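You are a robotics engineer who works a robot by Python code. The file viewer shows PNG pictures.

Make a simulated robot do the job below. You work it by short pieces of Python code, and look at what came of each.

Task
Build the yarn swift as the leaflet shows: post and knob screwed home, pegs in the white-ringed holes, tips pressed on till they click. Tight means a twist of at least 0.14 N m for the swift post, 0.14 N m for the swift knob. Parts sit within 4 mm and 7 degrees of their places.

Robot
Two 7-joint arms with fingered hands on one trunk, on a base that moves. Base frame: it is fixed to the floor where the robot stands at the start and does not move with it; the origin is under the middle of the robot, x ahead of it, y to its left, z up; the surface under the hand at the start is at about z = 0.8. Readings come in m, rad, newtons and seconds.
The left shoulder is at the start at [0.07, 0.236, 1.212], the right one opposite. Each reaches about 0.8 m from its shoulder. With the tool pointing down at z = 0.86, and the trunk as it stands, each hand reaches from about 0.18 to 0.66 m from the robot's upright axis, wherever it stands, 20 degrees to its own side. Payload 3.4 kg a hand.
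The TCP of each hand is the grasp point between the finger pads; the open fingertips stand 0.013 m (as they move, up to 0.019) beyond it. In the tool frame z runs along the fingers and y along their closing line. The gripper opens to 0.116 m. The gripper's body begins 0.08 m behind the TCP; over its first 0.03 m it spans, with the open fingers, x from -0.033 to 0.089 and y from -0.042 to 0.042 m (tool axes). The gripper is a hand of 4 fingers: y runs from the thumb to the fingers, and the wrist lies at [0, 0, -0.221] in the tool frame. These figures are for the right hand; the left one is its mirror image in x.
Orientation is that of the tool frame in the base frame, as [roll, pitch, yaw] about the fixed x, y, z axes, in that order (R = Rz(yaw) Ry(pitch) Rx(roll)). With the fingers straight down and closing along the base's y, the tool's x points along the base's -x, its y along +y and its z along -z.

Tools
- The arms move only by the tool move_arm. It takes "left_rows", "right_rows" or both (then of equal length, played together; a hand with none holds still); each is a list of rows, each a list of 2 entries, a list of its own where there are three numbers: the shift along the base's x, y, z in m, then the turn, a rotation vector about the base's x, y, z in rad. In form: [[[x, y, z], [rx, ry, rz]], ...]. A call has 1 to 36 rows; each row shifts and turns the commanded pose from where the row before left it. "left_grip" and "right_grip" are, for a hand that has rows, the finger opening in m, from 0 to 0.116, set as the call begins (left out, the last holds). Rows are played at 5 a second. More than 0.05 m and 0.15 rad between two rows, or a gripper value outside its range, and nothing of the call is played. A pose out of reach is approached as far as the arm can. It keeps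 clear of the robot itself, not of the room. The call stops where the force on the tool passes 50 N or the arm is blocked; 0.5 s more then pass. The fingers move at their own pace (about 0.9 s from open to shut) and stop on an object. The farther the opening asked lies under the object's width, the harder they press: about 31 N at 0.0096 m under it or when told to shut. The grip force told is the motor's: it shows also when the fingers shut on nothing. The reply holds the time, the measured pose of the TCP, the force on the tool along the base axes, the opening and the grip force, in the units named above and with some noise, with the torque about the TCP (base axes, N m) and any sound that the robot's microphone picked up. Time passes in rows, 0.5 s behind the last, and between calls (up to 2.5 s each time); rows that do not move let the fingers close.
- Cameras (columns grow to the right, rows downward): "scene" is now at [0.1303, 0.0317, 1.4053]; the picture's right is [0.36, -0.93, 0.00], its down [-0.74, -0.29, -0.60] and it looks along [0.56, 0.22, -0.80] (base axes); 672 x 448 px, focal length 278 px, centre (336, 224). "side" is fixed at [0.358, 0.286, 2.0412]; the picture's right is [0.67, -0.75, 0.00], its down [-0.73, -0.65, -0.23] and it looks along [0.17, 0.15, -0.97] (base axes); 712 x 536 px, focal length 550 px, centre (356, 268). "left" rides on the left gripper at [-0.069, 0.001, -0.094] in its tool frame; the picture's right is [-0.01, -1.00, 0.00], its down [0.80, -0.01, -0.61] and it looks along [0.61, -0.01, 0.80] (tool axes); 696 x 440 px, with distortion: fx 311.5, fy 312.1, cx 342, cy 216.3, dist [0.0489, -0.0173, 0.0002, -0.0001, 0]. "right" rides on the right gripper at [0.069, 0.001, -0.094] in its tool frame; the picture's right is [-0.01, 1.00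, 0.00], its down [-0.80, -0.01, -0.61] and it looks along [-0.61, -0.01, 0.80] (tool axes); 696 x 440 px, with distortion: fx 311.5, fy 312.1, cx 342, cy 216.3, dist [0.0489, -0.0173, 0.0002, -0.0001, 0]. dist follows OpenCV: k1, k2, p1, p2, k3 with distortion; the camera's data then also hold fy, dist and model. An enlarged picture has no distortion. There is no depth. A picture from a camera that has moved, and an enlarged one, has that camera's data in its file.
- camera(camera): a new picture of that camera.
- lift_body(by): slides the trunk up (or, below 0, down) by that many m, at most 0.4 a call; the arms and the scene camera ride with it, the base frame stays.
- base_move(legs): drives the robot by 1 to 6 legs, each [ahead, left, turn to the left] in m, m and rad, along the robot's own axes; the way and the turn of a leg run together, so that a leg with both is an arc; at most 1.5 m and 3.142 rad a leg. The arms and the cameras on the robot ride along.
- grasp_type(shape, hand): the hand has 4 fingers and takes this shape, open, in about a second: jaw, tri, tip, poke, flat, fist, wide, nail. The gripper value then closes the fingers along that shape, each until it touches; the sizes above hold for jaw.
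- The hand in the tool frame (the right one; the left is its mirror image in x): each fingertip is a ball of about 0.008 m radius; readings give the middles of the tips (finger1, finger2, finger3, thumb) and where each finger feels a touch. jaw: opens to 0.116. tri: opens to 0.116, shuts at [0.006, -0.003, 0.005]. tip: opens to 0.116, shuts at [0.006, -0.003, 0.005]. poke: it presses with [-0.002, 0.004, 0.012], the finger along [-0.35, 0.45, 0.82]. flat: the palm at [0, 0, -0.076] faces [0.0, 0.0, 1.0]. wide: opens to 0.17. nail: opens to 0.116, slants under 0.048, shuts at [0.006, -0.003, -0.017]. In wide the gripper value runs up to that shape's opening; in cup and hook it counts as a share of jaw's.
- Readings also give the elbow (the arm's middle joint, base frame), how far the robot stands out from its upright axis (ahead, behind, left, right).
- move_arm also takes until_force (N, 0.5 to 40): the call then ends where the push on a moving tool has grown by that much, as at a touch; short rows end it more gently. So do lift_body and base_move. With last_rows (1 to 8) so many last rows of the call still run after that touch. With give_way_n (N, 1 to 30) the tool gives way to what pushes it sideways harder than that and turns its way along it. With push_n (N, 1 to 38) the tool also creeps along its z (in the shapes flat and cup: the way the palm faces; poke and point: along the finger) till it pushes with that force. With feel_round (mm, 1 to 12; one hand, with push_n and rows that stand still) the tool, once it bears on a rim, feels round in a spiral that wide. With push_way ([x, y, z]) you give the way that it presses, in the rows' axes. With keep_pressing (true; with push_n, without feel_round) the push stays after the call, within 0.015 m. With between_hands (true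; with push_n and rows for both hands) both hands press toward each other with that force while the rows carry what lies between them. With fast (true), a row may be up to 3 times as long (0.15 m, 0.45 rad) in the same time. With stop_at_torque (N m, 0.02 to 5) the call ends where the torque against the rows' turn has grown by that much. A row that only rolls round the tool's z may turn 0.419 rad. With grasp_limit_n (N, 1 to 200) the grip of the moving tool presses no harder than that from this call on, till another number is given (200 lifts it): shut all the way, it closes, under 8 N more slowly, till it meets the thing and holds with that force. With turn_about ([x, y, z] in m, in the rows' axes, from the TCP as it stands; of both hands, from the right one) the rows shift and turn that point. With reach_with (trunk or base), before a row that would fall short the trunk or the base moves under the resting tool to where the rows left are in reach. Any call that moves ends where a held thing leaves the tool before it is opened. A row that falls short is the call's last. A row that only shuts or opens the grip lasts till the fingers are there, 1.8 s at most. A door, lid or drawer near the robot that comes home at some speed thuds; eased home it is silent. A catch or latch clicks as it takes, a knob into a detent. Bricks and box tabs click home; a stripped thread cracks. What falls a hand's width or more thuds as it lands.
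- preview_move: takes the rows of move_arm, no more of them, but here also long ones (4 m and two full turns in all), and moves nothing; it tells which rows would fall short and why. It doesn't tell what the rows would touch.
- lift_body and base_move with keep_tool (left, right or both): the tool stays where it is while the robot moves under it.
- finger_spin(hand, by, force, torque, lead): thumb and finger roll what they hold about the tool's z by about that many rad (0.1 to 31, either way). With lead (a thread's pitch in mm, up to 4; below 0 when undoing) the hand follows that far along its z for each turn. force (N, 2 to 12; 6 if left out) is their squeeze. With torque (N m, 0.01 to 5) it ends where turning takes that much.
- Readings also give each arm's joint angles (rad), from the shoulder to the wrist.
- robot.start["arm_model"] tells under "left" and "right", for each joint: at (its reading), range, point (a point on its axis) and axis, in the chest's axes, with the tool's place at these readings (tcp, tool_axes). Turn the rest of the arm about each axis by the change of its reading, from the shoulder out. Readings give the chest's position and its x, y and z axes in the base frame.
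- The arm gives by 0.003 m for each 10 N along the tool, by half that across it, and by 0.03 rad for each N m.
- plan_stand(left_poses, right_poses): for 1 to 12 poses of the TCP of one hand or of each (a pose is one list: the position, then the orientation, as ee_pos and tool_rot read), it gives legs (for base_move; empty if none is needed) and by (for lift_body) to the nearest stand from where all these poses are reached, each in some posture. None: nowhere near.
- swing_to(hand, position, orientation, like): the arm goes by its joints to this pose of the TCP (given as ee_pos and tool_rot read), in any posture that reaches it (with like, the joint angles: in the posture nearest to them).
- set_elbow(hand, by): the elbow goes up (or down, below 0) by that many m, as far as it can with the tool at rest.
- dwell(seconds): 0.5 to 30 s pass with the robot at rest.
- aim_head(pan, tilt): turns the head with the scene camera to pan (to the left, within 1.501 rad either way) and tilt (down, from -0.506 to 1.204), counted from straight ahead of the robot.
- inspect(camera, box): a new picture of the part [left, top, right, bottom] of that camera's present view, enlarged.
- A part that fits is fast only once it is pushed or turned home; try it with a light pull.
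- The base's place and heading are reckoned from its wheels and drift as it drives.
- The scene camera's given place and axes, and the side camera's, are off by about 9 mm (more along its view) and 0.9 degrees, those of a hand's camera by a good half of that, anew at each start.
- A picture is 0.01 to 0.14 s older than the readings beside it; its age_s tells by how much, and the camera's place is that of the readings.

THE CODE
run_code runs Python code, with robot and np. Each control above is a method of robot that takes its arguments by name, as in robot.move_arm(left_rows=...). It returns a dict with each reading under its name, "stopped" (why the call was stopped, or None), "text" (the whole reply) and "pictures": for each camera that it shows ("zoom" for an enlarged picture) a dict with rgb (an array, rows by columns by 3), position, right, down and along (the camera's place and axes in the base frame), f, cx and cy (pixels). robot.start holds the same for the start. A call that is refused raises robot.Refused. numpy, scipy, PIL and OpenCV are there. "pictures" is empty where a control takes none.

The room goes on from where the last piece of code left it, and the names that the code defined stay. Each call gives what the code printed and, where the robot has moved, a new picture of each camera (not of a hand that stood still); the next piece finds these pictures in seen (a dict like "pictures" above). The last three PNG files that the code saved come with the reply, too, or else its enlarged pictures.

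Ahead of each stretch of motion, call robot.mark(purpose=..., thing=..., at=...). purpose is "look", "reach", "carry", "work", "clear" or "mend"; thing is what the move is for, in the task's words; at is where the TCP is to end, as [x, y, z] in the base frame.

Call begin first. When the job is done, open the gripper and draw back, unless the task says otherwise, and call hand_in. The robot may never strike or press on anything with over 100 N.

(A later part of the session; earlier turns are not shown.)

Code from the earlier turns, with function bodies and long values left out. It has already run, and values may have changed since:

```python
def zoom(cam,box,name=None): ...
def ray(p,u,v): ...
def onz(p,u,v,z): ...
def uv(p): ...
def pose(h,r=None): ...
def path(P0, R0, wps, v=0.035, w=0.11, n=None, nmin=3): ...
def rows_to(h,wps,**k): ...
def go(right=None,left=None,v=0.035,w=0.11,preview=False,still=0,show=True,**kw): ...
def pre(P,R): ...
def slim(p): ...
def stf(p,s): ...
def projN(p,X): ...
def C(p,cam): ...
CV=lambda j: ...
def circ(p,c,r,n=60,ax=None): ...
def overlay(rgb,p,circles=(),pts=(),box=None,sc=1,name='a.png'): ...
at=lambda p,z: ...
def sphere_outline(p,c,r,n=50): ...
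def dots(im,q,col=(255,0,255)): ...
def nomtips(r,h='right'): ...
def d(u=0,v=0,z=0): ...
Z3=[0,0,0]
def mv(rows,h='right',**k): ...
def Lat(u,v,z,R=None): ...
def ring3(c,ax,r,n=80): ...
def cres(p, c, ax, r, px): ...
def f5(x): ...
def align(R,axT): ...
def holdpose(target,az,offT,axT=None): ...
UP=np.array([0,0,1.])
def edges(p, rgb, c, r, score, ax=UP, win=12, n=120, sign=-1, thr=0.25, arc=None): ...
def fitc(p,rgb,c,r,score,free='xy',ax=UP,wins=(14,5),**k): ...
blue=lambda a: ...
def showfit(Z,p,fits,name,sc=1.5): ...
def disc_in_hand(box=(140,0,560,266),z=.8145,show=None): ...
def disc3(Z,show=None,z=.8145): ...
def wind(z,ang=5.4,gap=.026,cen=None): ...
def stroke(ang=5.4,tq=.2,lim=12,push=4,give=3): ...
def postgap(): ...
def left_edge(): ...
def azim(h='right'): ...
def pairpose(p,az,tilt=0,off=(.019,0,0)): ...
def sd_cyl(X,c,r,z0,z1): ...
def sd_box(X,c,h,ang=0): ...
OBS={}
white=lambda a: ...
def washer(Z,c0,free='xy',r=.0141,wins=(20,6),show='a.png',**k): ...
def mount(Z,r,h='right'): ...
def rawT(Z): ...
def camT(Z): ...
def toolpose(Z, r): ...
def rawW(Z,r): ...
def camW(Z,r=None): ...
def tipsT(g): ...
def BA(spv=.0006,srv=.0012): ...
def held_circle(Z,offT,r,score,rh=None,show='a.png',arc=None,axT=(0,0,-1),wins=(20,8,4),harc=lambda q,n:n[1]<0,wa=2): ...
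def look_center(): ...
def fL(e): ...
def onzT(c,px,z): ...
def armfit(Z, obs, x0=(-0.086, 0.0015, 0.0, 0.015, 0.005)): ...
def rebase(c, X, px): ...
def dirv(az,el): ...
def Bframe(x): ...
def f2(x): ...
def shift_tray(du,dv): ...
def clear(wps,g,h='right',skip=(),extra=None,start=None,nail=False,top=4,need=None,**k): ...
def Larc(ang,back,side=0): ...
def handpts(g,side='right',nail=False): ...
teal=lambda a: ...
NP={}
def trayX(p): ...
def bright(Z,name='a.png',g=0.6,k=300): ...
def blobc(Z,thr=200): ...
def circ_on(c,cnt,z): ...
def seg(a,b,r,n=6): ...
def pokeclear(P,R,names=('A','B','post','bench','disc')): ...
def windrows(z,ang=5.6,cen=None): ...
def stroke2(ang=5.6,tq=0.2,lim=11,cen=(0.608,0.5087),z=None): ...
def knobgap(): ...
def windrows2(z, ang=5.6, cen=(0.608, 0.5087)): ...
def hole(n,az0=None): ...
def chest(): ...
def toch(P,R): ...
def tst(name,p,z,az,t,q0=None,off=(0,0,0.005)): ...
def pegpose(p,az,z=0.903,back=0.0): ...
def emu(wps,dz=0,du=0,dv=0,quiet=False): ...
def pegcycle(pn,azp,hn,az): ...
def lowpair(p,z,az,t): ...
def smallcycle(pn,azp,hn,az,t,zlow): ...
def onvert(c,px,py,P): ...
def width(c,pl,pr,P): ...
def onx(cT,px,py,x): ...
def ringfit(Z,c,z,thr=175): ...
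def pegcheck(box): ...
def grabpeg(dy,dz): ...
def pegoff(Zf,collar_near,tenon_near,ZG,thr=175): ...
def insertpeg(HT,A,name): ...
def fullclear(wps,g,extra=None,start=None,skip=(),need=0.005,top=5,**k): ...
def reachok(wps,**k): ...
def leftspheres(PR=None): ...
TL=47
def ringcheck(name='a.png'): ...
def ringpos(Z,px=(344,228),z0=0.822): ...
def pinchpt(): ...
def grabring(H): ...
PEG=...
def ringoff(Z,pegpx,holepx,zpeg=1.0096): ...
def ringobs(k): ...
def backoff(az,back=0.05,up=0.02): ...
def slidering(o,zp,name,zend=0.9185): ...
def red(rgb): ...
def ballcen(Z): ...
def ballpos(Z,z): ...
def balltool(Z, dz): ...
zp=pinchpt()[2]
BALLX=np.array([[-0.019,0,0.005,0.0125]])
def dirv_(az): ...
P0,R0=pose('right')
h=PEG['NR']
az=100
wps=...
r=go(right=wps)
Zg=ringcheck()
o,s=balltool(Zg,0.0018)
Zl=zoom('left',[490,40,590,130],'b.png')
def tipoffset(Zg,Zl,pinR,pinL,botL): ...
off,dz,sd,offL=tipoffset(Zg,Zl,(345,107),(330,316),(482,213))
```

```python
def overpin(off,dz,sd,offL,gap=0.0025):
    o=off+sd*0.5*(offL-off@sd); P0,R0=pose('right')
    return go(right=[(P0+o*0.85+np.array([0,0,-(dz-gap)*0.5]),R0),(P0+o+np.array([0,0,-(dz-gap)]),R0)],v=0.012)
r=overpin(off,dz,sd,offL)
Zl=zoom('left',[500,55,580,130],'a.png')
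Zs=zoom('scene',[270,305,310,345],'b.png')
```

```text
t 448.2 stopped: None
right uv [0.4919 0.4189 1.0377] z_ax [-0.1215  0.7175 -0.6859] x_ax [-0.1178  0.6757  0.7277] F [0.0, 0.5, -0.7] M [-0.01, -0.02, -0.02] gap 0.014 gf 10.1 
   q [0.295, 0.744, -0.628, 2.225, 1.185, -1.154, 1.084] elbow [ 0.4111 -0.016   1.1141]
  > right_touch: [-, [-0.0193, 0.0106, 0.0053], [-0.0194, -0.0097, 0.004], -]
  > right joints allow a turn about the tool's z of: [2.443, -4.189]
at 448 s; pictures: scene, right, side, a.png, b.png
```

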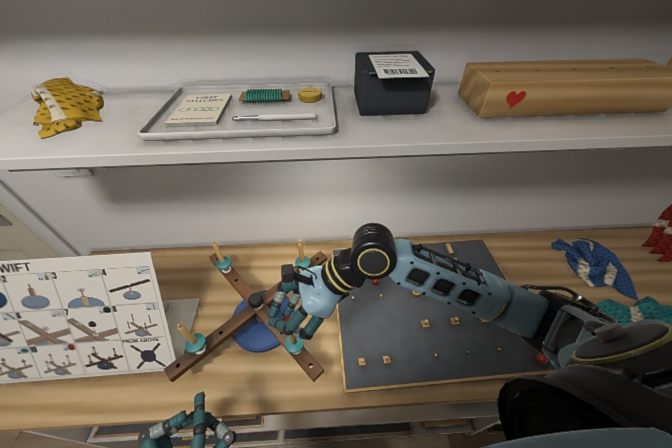

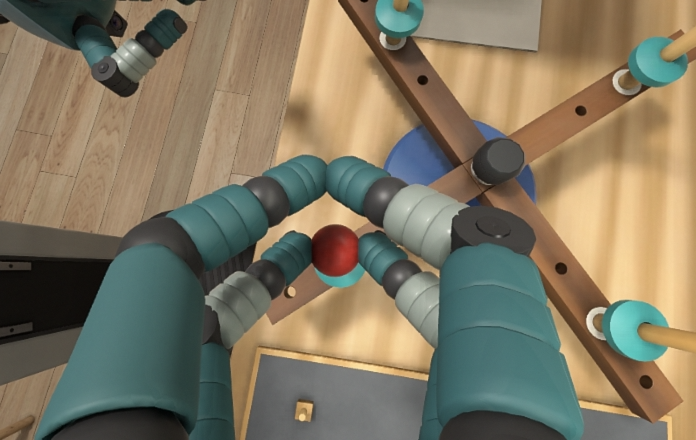

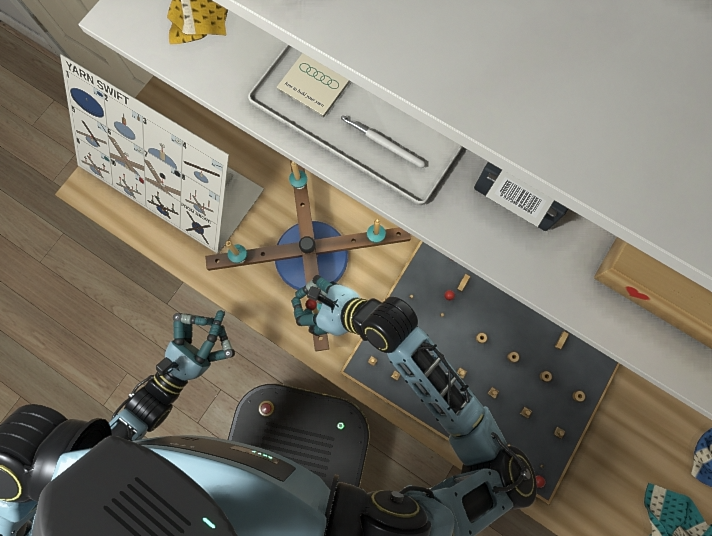

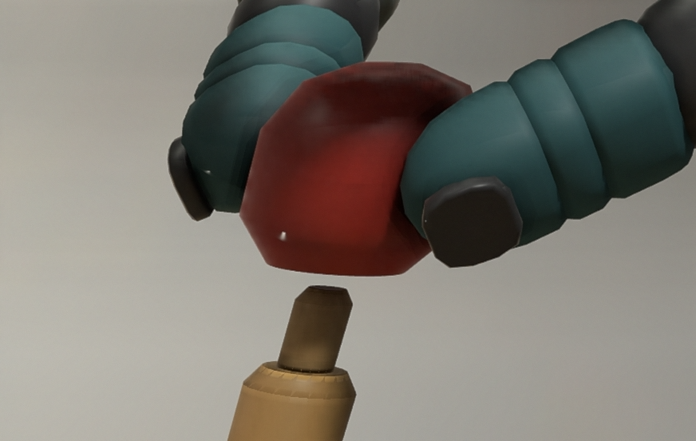

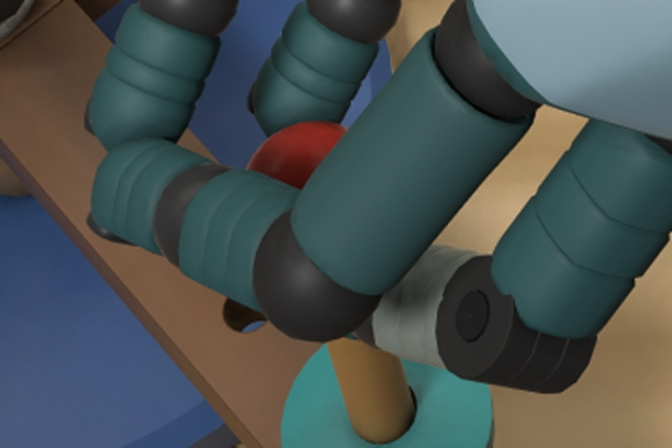

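```python
robot.mark(purpose='work',thing='first red tip',at=at(pose('right')[0],1.02).tolist())
r=mv([[d(0.0005,-0.0004,-0.001),Z3]]+[[[0,0,-0.003],Z3]]*5,until_force=3)
print(np.round(uv(pinchpt()),4))
Zl=zoom('left',[495,70,585,155],'a.png')
Zg=ringcheck('b.png')
```

```text
t 450.1 stopped: None
right uv [0.4932 0.4183 1.023 ] z_ax [-0.1212  0.7189 -0.6844] x_ax [-0.1162  0.6745  0.7291] F [-0.5, 0.7, 0.6] M [0.02, -0.02, 0.02] gap 0.0097 gf 0.1 
   q [0.271, 0.74, -0.642, 2.196, 1.171, -1.121, 1.047] elbow [ 0.4046 -0.0165  1.1107]
  > right_touch: [-, [-0.0193, 0.0101, 0.0047], [-0.0192, -0.0109, 0.0055], -]
  > right joints allow a turn about the tool's z of: [2.443, -4.189]
[0.4949 0.4087 1.0061]
at 450 s; pictures: scene, right, side, a.png, b.png
```

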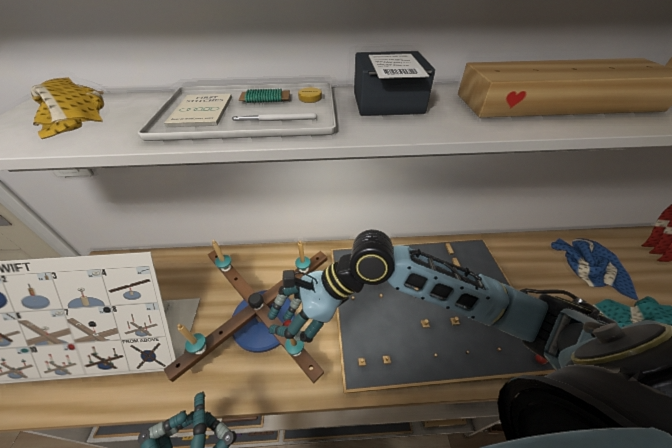

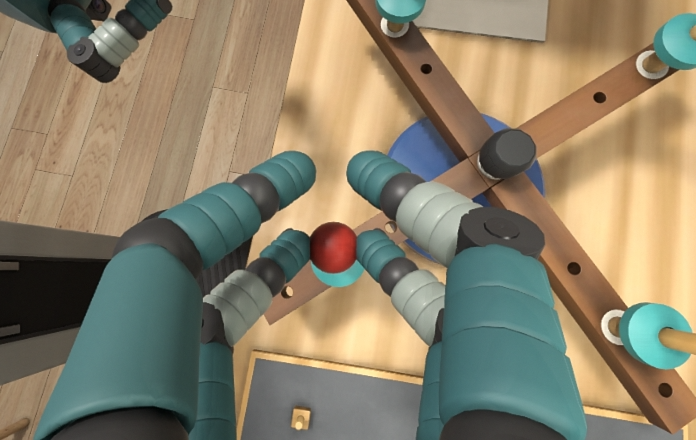

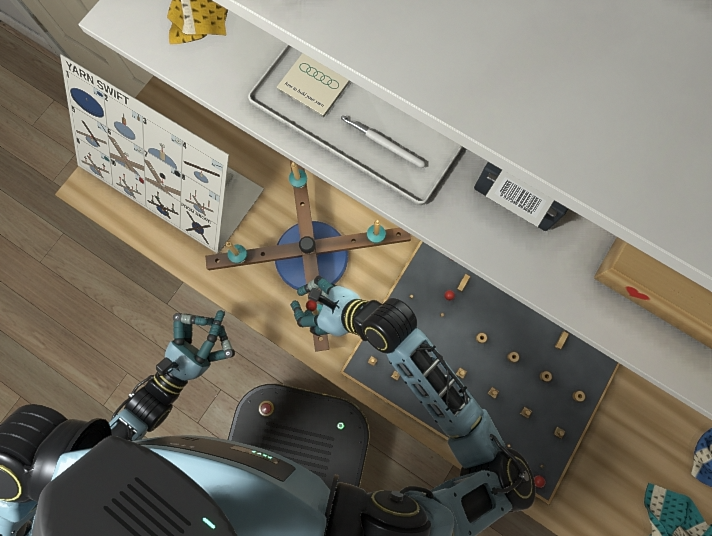

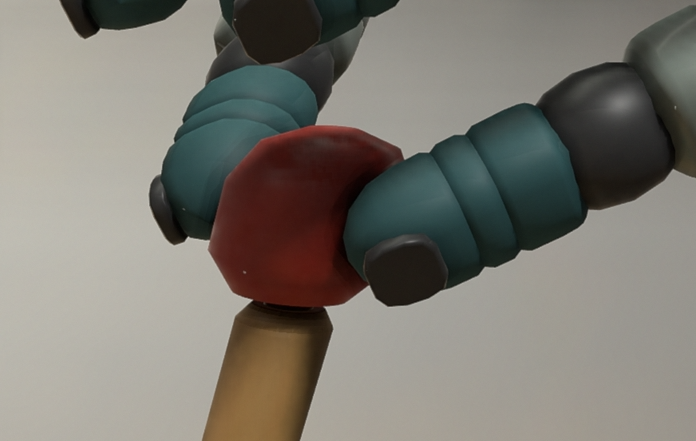

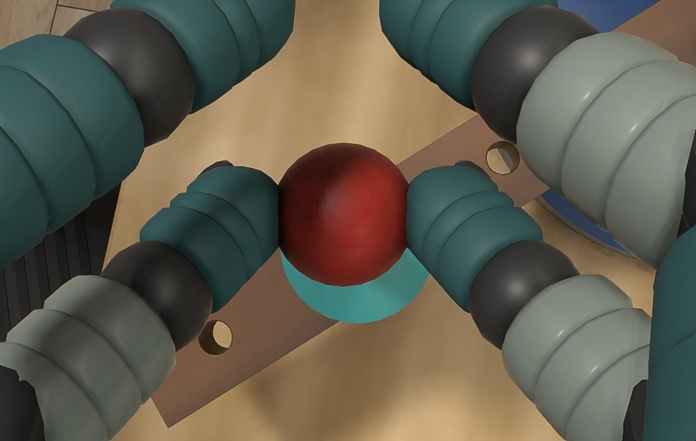

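```python
r=mv([[[0,0,-0.003],Z3]]*5,until_force=11)
print(np.round(uv(pinchpt()),4)); print([l for l in r['text'].split('\n') if 'sound' in l.lower() or 'click' in l.lower() or 'hear' in l.lower()])
Zl=zoom('left',[490,85,580,170],'a.png')
Zs=zoom('scene',[200,255,340,385],'b.png')
```

```text
t 451.8 stopped: None
right uv [0.492  0.4179 1.0102] z_ax [-0.1175  0.7196 -0.6844] x_ax [-0.1182  0.6741  0.7291] F [-0.6, -0.9, 9.3] M [-0.1, 0.03, -0.03] gap 0.0113 gf 0.0 
   q [0.251, 0.74, -0.653, 2.173, 1.161, -1.096, 1.019] elbow [ 0.4027 -0.019   1.1086]
  > right_touch: [-, [-0.019, 0.0113, 0.0052], [-0.019, -0.0116, 0.0051], -]
  > right joints allow a turn about the tool's z of: [2.443, -4.189]
  > heard: snap
[0.4937 0.4084 0.9933]
['heard: snap']
at 452 s; pictures: scene, right, side, a.png, b.png
```

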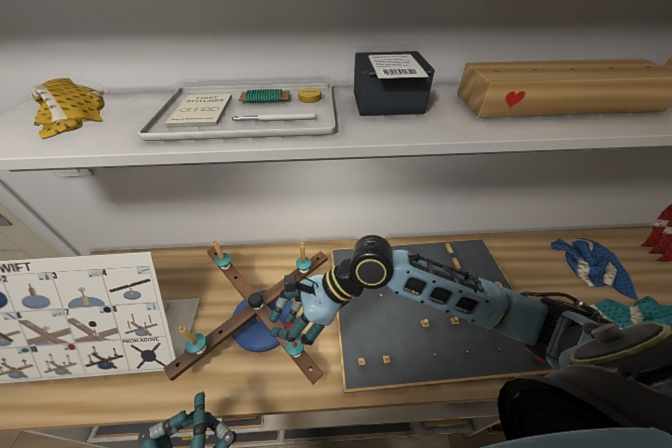

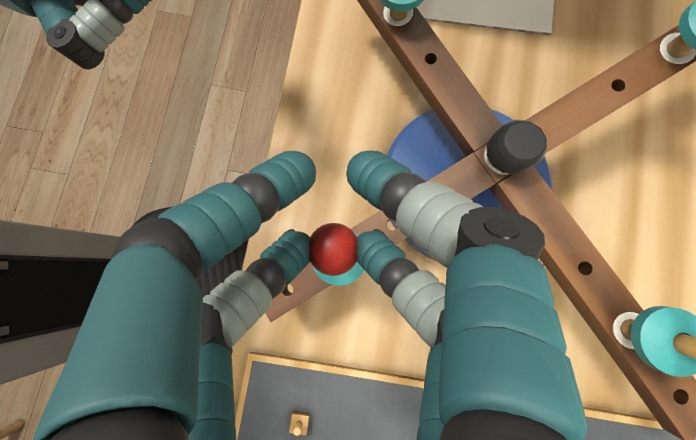

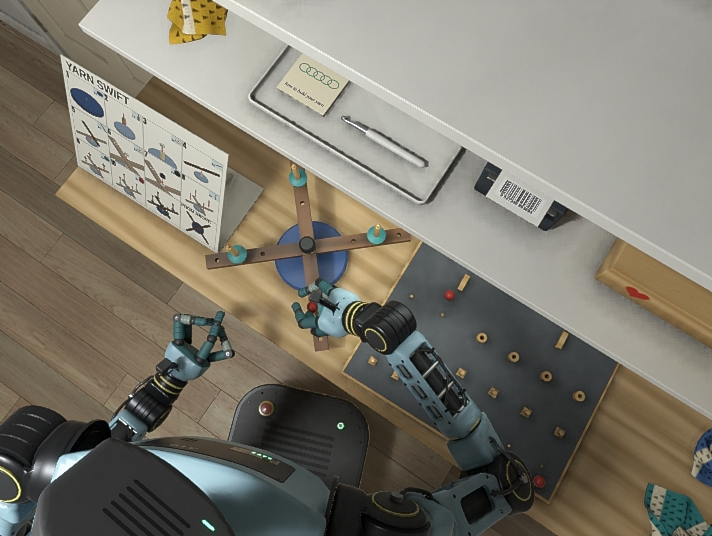

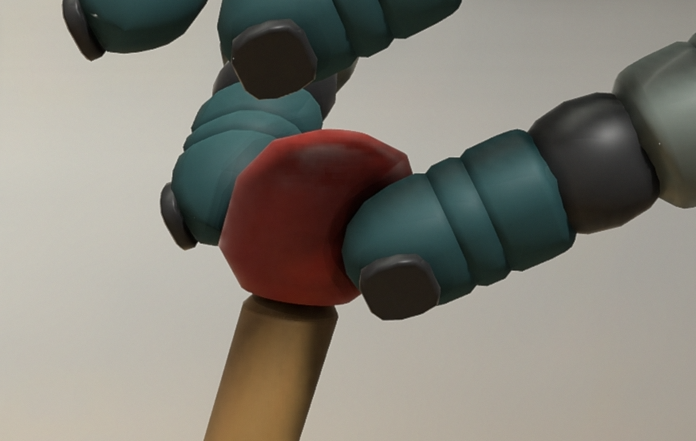

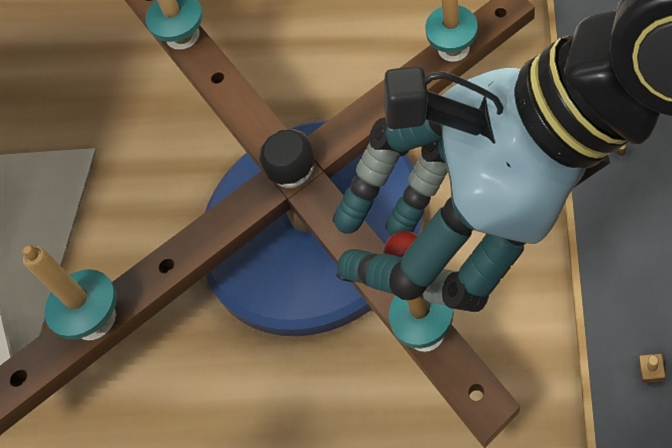

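```python
r=mv([[[0,0,0.004],Z3],[[0,0,0.006],Z3],[[0,0,0.006],Z3],[[0,0,0.004],Z3],[[0,0,0.002],Z3]])
print(np.round(uv(pinchpt()),4))
Zl=zoom('left',[495,70,585,155],'a.png')
Zs=zoom('scene',[270,320,320,370],'b.png')
Zl2=zoom('left',[460,190,560,290],'c.png')
```

```text
t 453.5 stopped: None
right uv [0.4923 0.418  1.0298] z_ax [-0.1235  0.7193 -0.6837] x_ax [-0.1181  0.6734  0.7298] F [-0.2, -0.4, -0.4] M [-0.01, 0.03, 0.04] gap 0.0098 gf 0.0 
   q [0.283, 0.74, -0.637, 2.208, 1.176, -1.136, 1.065] elbow [ 0.4087 -0.0157  1.1142]
  > right_touch: [-, [-0.0189, 0.0116, 0.006], [-0.0185, -0.0108, 0.006], -]
  > right joints allow a turn about the tool's z of: [2.443, -4.189]
[0.494  0.4084 1.0129]
at 454 s; pictures: scene, right, side, a.png, b.png, c.png
```

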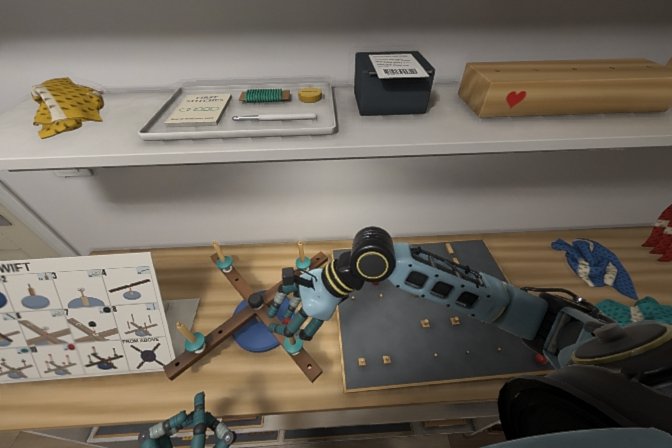

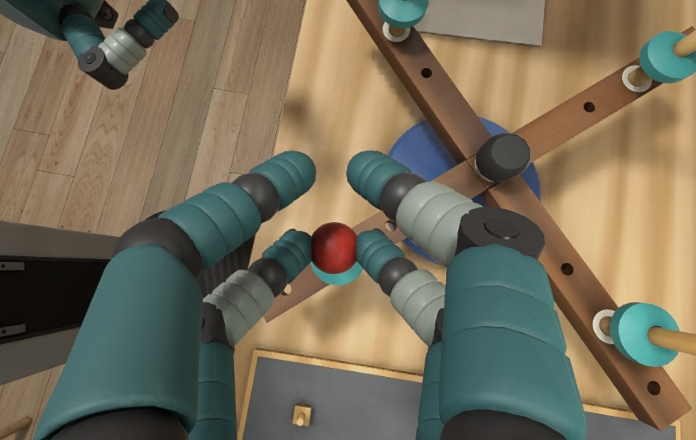

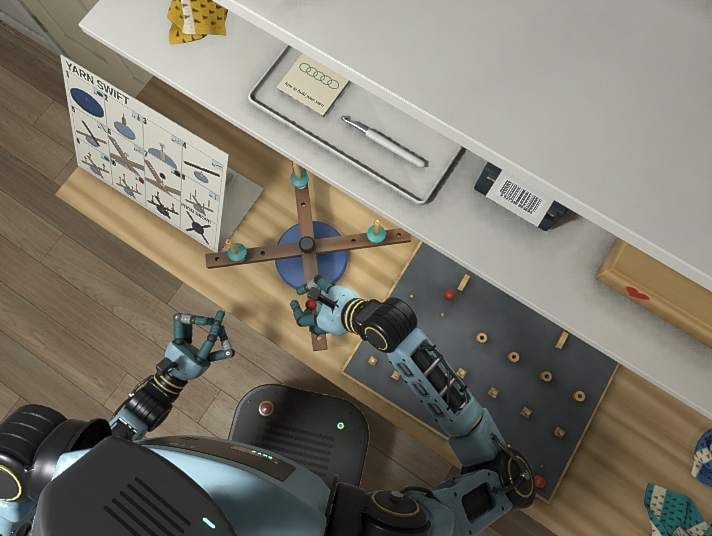

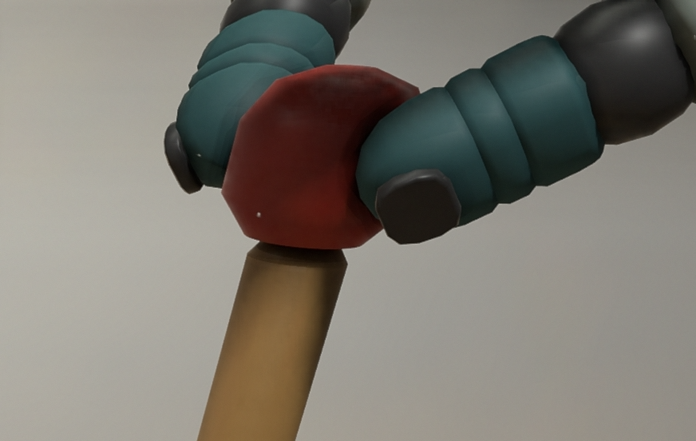

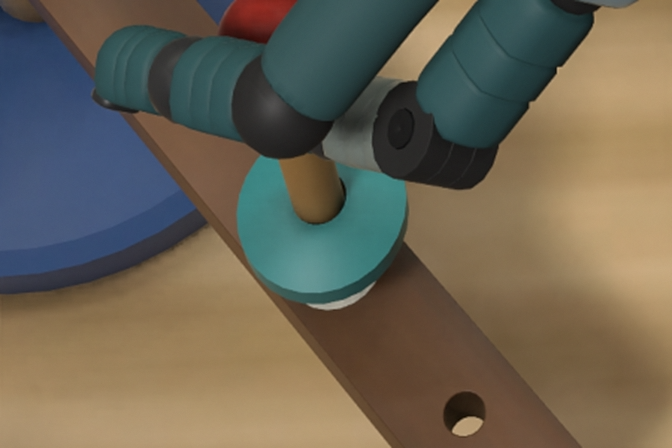

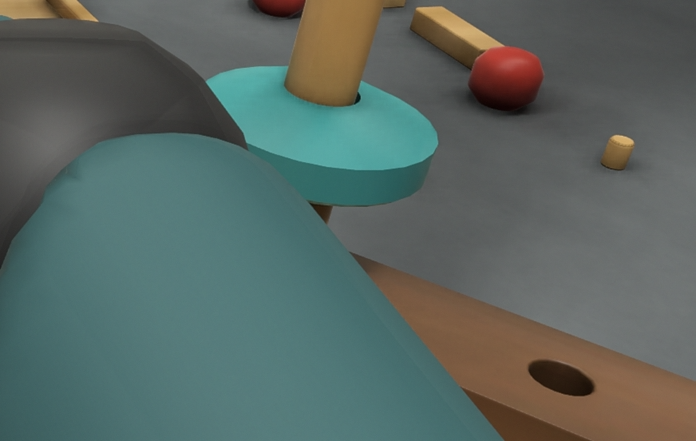

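```python
r=mv([[[0,0,-0.0045],Z3]])
w1=backoff(100,0.04,0.006)
robot.mark(purpose='clear',thing='first red tip',at=w1[0].tolist())
r=mv([[Z3,Z3]],right_grip=0.04)
Zl=zoom('left',[495,70,585,155],'b.png')
OBS['tNR']=('c',(0.494,0.4085),0.011,0.997,1.02)
g=NP['T2']
wps=[w1,lowpair((0.60,0.27),0.955,72,TL),lowpair(g,0.87,43,TL),lowpair(g,0.8225,40,TL)]
fullclear(wps,0.04,need=0.003,top=7)
assert reachok(wps)
robot.mark(purpose='reach',thing='second red tip',at=wps[-1][0].tolist())
r=go(right=wps)
Zg=ringcheck(); zp=pinchpt()[2]; o,s=balltool(Zg,0.8213-zp); print(zp)
```

```text
t 454.4 stopped: None
right uv [0.4934 0.4191 1.025 ] z_ax [-0.1235  0.7193 -0.6837] x_ax [-0.1181  0.6734  0.7298] F [-0.4, -0.2, 0.1] M [-0.02, 0.01, -0.01] gap 0.0102 gf 0.1 
   q [0.274, 0.74, -0.642, 2.199, 1.171, -1.127, 1.054] elbow [ 0.4055 -0.0148  1.1096]
  > right_touch: [-, [-0.0187, 0.0109, 0.0056], [-0.018, -0.0114, 0.0063], -]
  > right joints allow a turn about the tool's z of: [2.443, -4.189]
t 455.9 stopped: None
right uv [0.4935 0.4191 1.025 ] z_ax [-0.1235  0.7193 -0.6837] x_ax [-0.1181  0.6734  0.7298] F [-0.3, 0.2, 0.0] M [0.0, -0.01, 0.01] gap 0.0381 gf 0.1 
   q [0.276, 0.74, -0.642, 2.199, 1.171, -1.127, 1.054] elbow [ 0.4055 -0.0148  1.1096]
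  > left_mean force: [-0.04, -0.12, 0.15]
  > right_mean force: [-0.28, -0.2, 0.1]
  > right joints allow a turn about the tool's z of: [2.443, -4.189]
14 rows; reach 0.298-0.448 [('bar0', 0, 'tip', 14), ('tray', 8, 'tip', 14), ('tNR', 8, 'tip', 1), ('T2', 9, 'tip', 14), ('pNR', 13, 'tip', 1), ('bench', 15, 'tip', 14), ('t2', 24, 'finger', 14)]
Traceback (most recent call last):
  File "code192", line 9, in <module>
    fullclear(wps,0.04,need=0.003,top=7)
    ~~~~~~~~~^^^^^^^^^^^^^^^^^^^^^^^^^^^
  File "code151", line 32, in fullclear
    if need is not None and L[0][1][0]<need: raise RuntimeError('path not clear: '+L[0][0])
                                             ^^^^^^^^^^^^^^^^^^^^^^^^^^^^^^^^^^^^^^^^^^^^^^
RuntimeError: path not clear: bar0
at 456 s; pictures: scene, right, side, b.png
```

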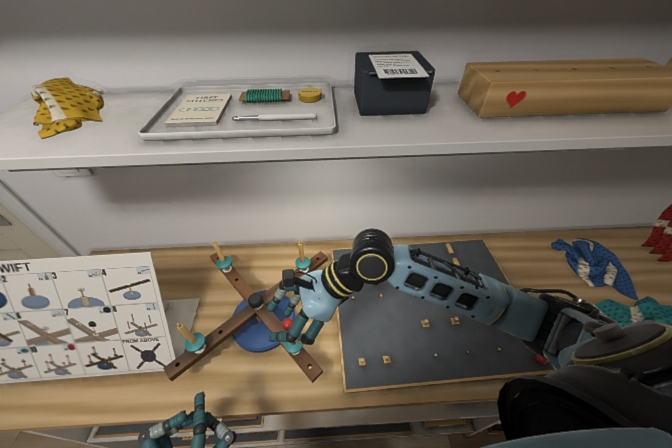

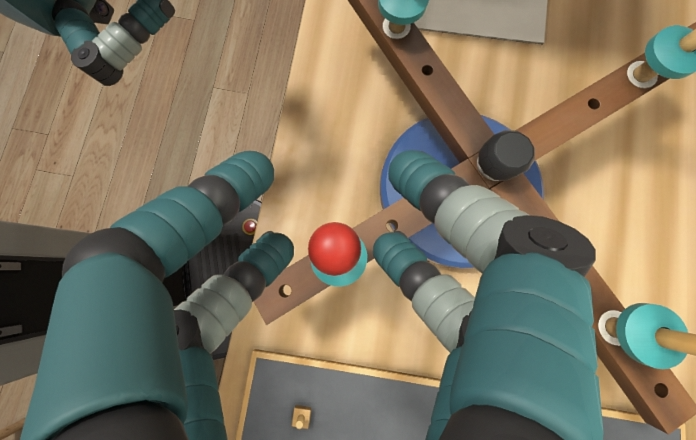

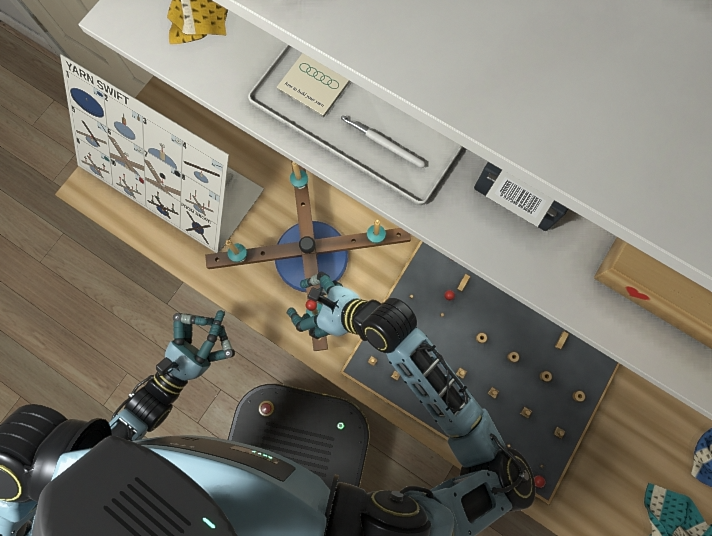

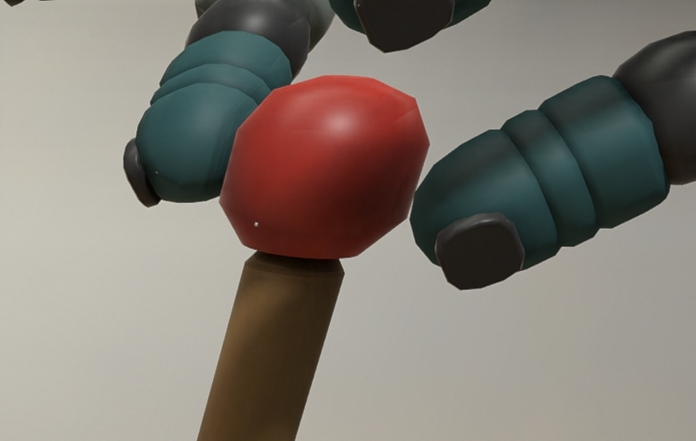

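```python
wps=[w1,lowpair((0.61,0.27),0.95,60,TL),lowpair(g,0.87,15,TL),lowpair(g,0.8225,10,TL)]
fullclear(wps,0.04,need=0.004,top=7)
assert reachok(wps)
robot.mark(purpose='reach',thing='second red tip',at=wps[-1][0].tolist())
r=go(right=wps)
Zg=ringcheck(); zp=pinchpt()[2]; o,s=balltool(Zg,0.8213-zp); print(zp)
```

```text
18 rows; reach 0.293-0.428 [('tray', 8, 'tip', 18), ('tNR', 8, 'tip', 1), ('T2', 9, 'tip', 18), ('bar0', 12, 'tip', 18), ('pNR', 13, 'tip', 1), ('bench', 15, 'tip', 18), ('t1', 27, 'knuckle', 18)]
every row is in reach
t 460.1 stopped: None
right uv [0.7097 0.193  0.8405] z_ax [ 0.7216  0.1297 -0.68  ] x_ax [0.6689 0.1227 0.7332] F [0.2, 0.4, -0.2] M [0.01, 0.03, -0.03] gap 0.0396 gf 0.0 
   q [-0.195, 0.295, -0.08, 1.695, -0.058, -0.698, 2.028] elbow [0.282  0.0346 1.0473]
  > right joints allow a turn about the tool's z of: [1.222, -6.283]
ball: right -0.0007 ahead 0.0009 r 0.0111
0.8235093043184979
at 460 s; pictures: scene, right, side, a.png
```

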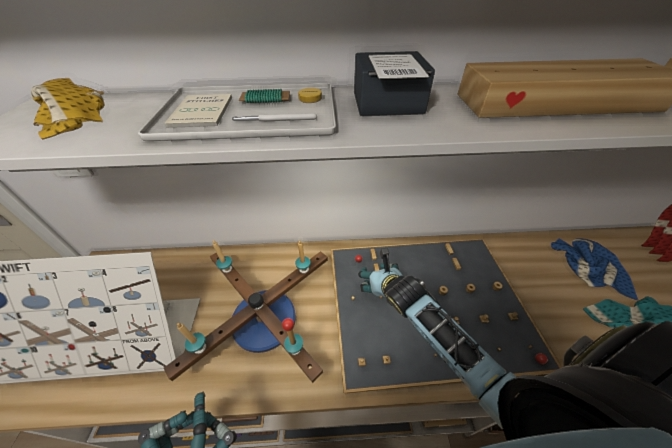

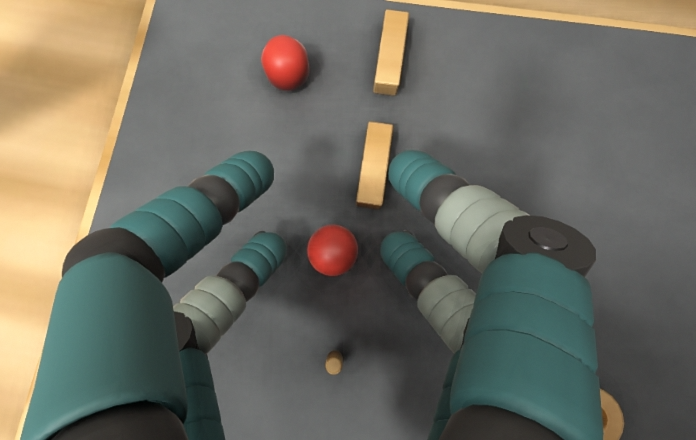

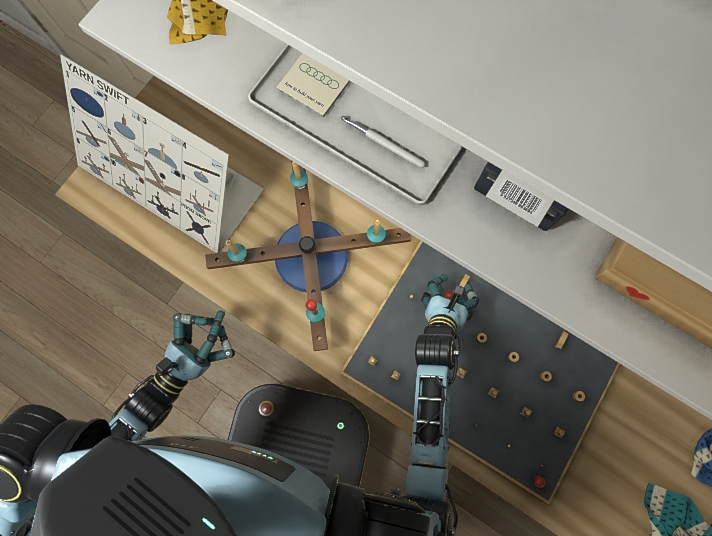

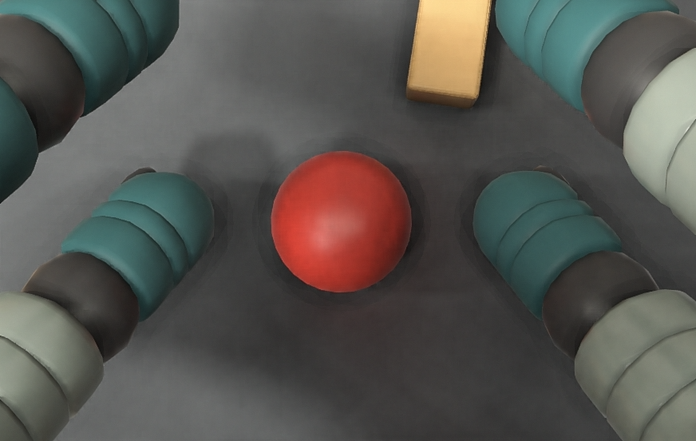

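```python
def grabtip(o,zp):
    r=mv([[(o*0.8+np.array([0,0,0.8195-zp])).tolist(),Z3]],right_grip=0.032)
    r=mv([[Z3,Z3]]*4,right_grip=0.011,grasp_limit_n=25)
    Zg=ringcheck(); o,s=balltool(Zg,0.0018); print(np.round(uv(pinchpt()),4))
    assert r.get('right_touch') is not None and np.linalg.norm(s[:2])<0.0025
    return r
r=grabtip(o,zp)
Za=zoom('side',[210,160,400,330],'b.png')
Zl=zoom('left',[180,50,580,180],'c.png')
```

```text
t 461.0 stopped: None
right uv [0.7096 0.1943 0.8363] z_ax [ 0.7216  0.1297 -0.68  ] x_ax [0.6689 0.1227 0.7332] F [-0.3, 0.5, 0.8] M [0.01, -0.03, 0.0] gap 0.0289 gf 0.1 
   q [-0.188, 0.288, -0.082, 1.676, -0.065, -0.686, 2.028] elbow [0.2792 0.0395 1.0502]
  > right joints allow a turn about the tool's z of: [1.222, -6.283]
t 466.7 stopped: None
right uv [0.7096 0.1943 0.8362] z_ax [ 0.7219  0.1283 -0.68  ] x_ax [0.6691 0.1214 0.7332] F [0.9, 0.3, 0.2] M [0.02, 0.01, 0.0] gap 0.0158 gf 15.3 
   q [-0.188, 0.288, -0.082, 1.676, -0.065, -0.686, 2.028] elbow [0.2792 0.0395 1.0502]
  > left_mean force: [-0.01, -0.02, 0.04]
  > right_mean force: [0.11, 0.03, 0.17]
  > right_touch: [-, [-0.0187, 0.0093, 0.0037], [-0.019, -0.0122, 0.0052], -]
  > right joints allow a turn about the tool's z of: [1.222, -6.283]
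ball: right -0.0010 ahead -0.0002 r 0.0112
[0.7001 0.1926 0.8192]
at 467 s; pictures: scene, right, side, a.png, b.png, c.png
```

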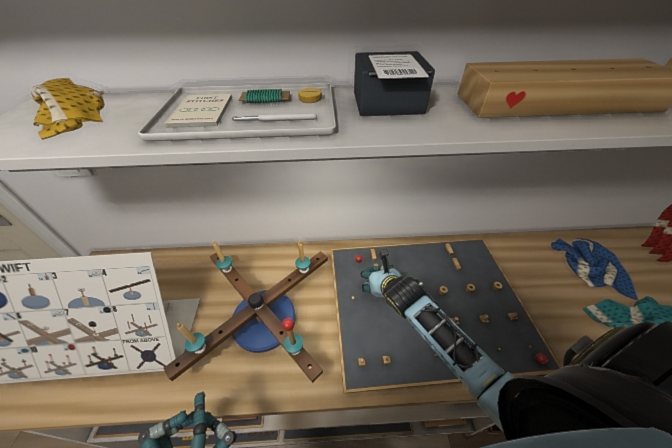

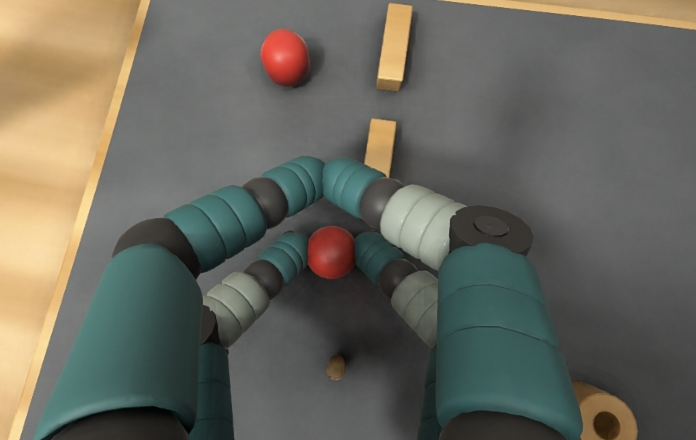

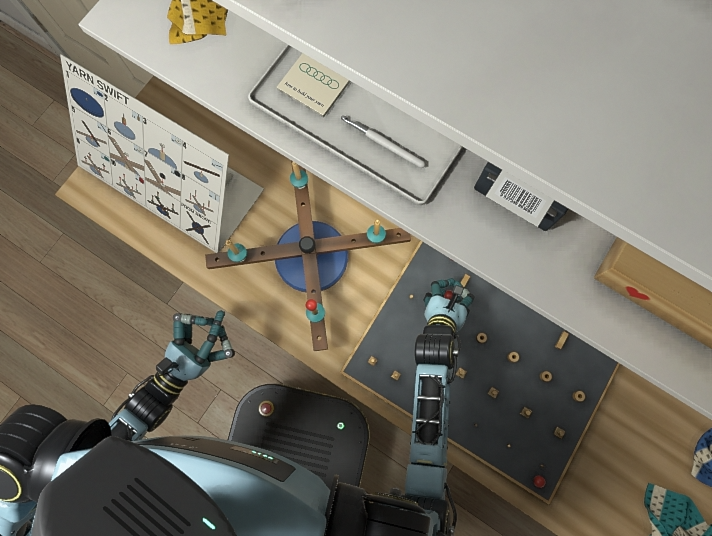

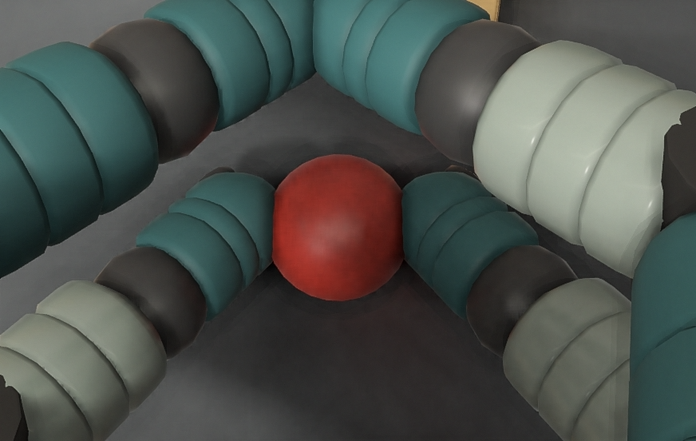

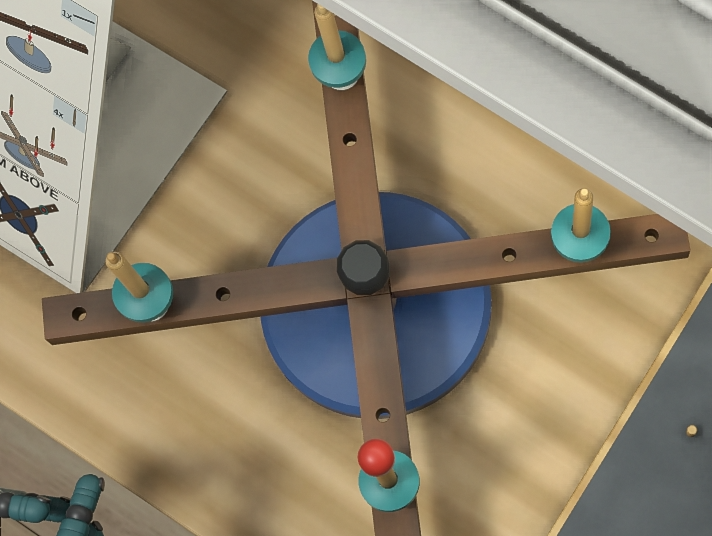

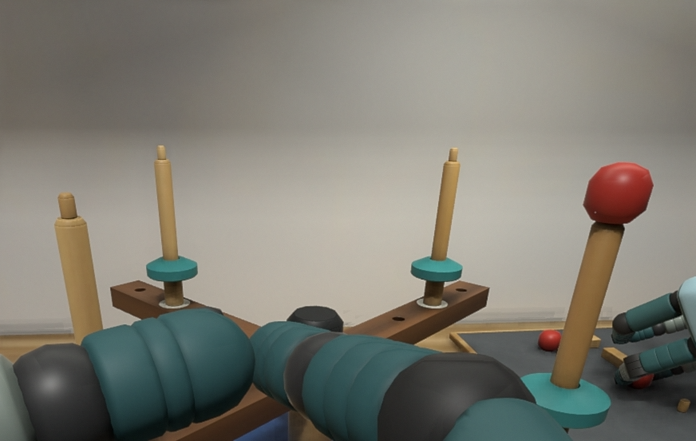

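```python
ca=C(Za,'side')
for k_,p_,z_ in (('NL',(113,256),1.007),('FR',(584,191),1.007),('FL',(320,10),1.007),('NR',(376,457),1.011)): print(k_,np.round(uv(onz(ca,*p_,z_)),4))
cor=np.array([0.494,0.4085])-uv(onz(ca,376,457,1.011))[:2]; print(cor)
for k_,p_ in (('NL',(113,256)),('FR',(584,191)),('FL',(320,10))):
    PEG[k_]=uv(onz(ca,*p_,1.007))[:2]+cor*0.5; OBS['p'+k_]=('c',tuple(PEG[k_]),0.006,0.88,1.01); ringobs(k_)
OBS.pop('T2',None)
P0,R0=pose('right'); h=PEG['NL']; az=78
wps=[(at(P0,P0[2]+0.03),R0),lowpair((0.645,0.29),0.945,36,TL),lowpair((0.605,0.45),1.02,58,TL),lowpair((0.55,0.555),1.034,73,TL),lowpair(h-0.021*dirv_(az),1.031,az,TL)]
fullclear(wps[1:],0.012,BALLX,start=wps[0])
fullclear([lowpair(h,1.025,az,TL),lowpair(h,0.99,az,TL)],0.04,start=wps[-1])
assert reachok(wps+[lowpair(h,1.025,az,TL),lowpair(h,0.99,az,TL)])
robot.mark(purpose='carry',thing='second red tip',at=lowpair(h,1.012,az,TL)[0].tolist())
r=go(right=wps)
Zg=ringcheck()
Zl=zoom('left',[185,50,285,140],'b.png')
```

```text
NL [0.5114 0.6207 1.007 ]
FR [0.7067 0.3956 1.007 ]
FL [0.7182 0.6053 1.007 ]
NR [0.4949 0.4102 1.011 ]
[-0.0009 -0.0017]
17 rows; reach 0.323-0.409 [('pNL', 13, 'held', 17), ('tray', 33, 'held', 1), ('bar0', 34, 'held', 1), ('bench', 40, 'held', 1), ('t2', 42, 'held', 1)]
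4 rows; reach 0.414-0.441 [('pNL', 14, 'tip', 3), ('rNL', 56, 'tip', 4), ('LEFT', 64, 'knuckle', 4), ('tNR', 69, 'forearm', 4), ('leaf9', 70, 'tip', 4)]
every row is in reach
t 471.3 stopped: None
right uv [0.5082 0.6084 1.0471] z_ax [ 0.154   0.7133 -0.6837] x_ax [0.1401 0.6692 0.7298] F [-0.6, 0.3, -0.5] M [0.01, 0.02, -0.01] gap 0.0158 gf 15.2 
   q [0.461, 0.009, -0.834, 1.798, 0.412, -1.26, 1.543] elbow [0.4019 0.1827 1.0745]
  > right_touch: [-, [-0.0188, 0.0105, 0.0048], [-0.0191, -0.0123, 0.0049], -]
  > right joints allow a turn about the tool's z of: [0.524, -6.283]
at 471 s; pictures: scene, right, side, a.png, b.png
```

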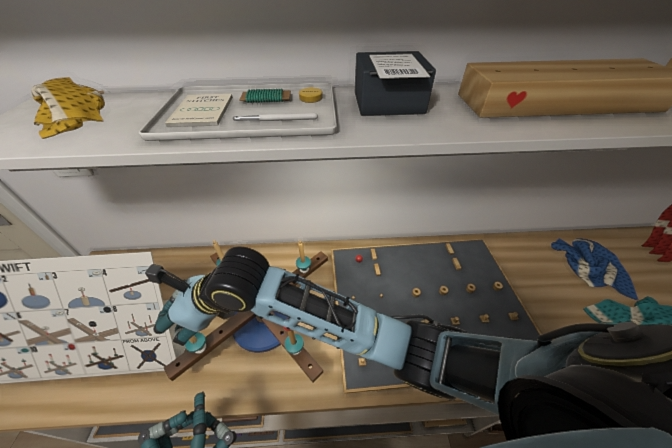

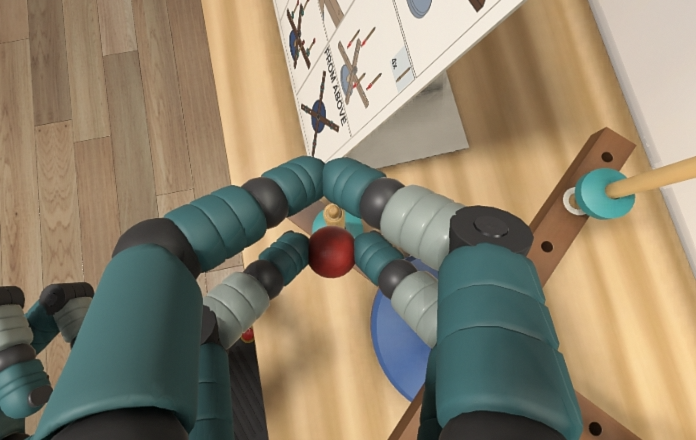

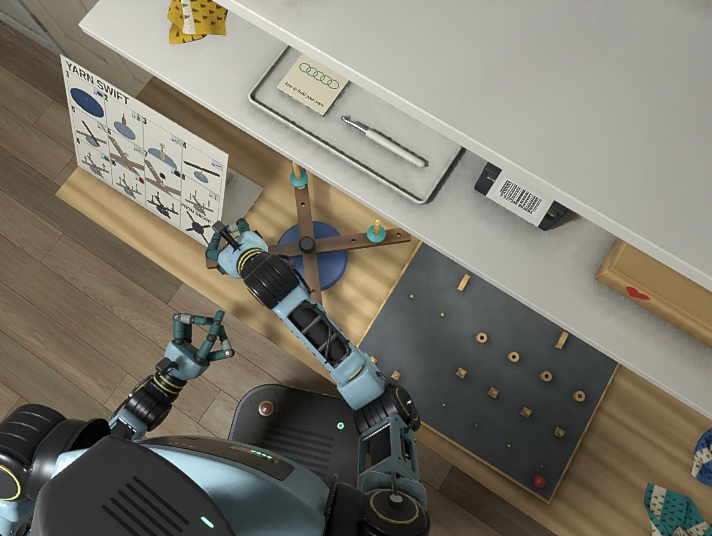

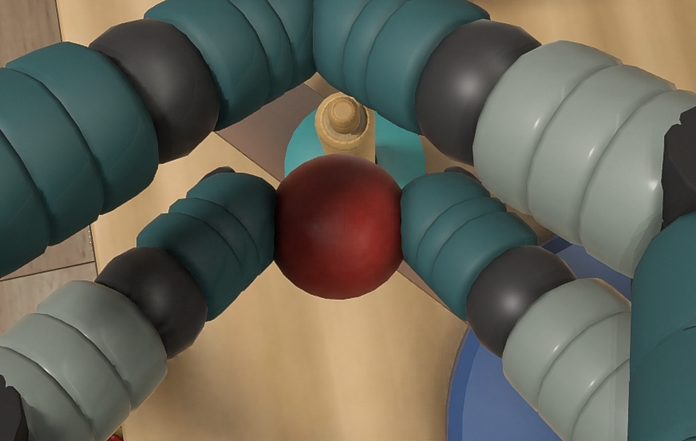

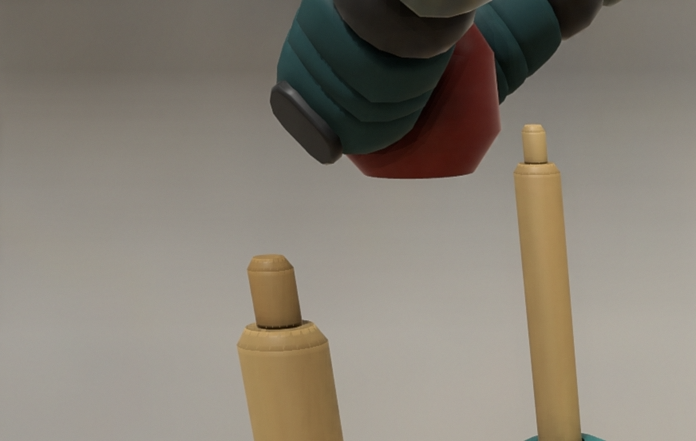

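```python
off,dz,sd,offL=tipoffset(Zg,Zl,(341,107),(268,259),(419,173))
assert abs(offL-off@sd)<0.002
r=overpin(off,dz,sd,offL); print('want',np.round(uv(off),4))
Zl=zoom('left',[185,50,285,140],'a.png')
```

```text
ball: right -0.0009 ahead -0.0001 r 0.0109
pin [0.51  0.623 1.007] ball [0.5055 0.6002 1.0299] gap 0.0114 offset uv [0.0045 0.0229 0.    ] across left view: right cam -0.0210 left cam -0.0200
t 472.7 stopped: None
right uv [0.5134 0.6304 1.0402] z_ax [ 0.154   0.7133 -0.6837] x_ax [0.1401 0.6692 0.7298] F [0.4, 0.5, 0.2] M [-0.02, 0.0, 0.02] gap 0.0158 gf 15.4 
   q [0.492, -0.047, -0.843, 1.688, 0.401, -1.213, 1.531] elbow [0.3979 0.1964 1.0823]
  > right_touch: [-, [-0.0194, 0.0099, 0.0052], [-0.0191, -0.0112, 0.0052], -]
  > right joints allow a turn about the tool's z of: [0.349, -6.283]
want [0.0045 0.0229 0.    ]
at 473 s; pictures: scene, right, side, a.png
```

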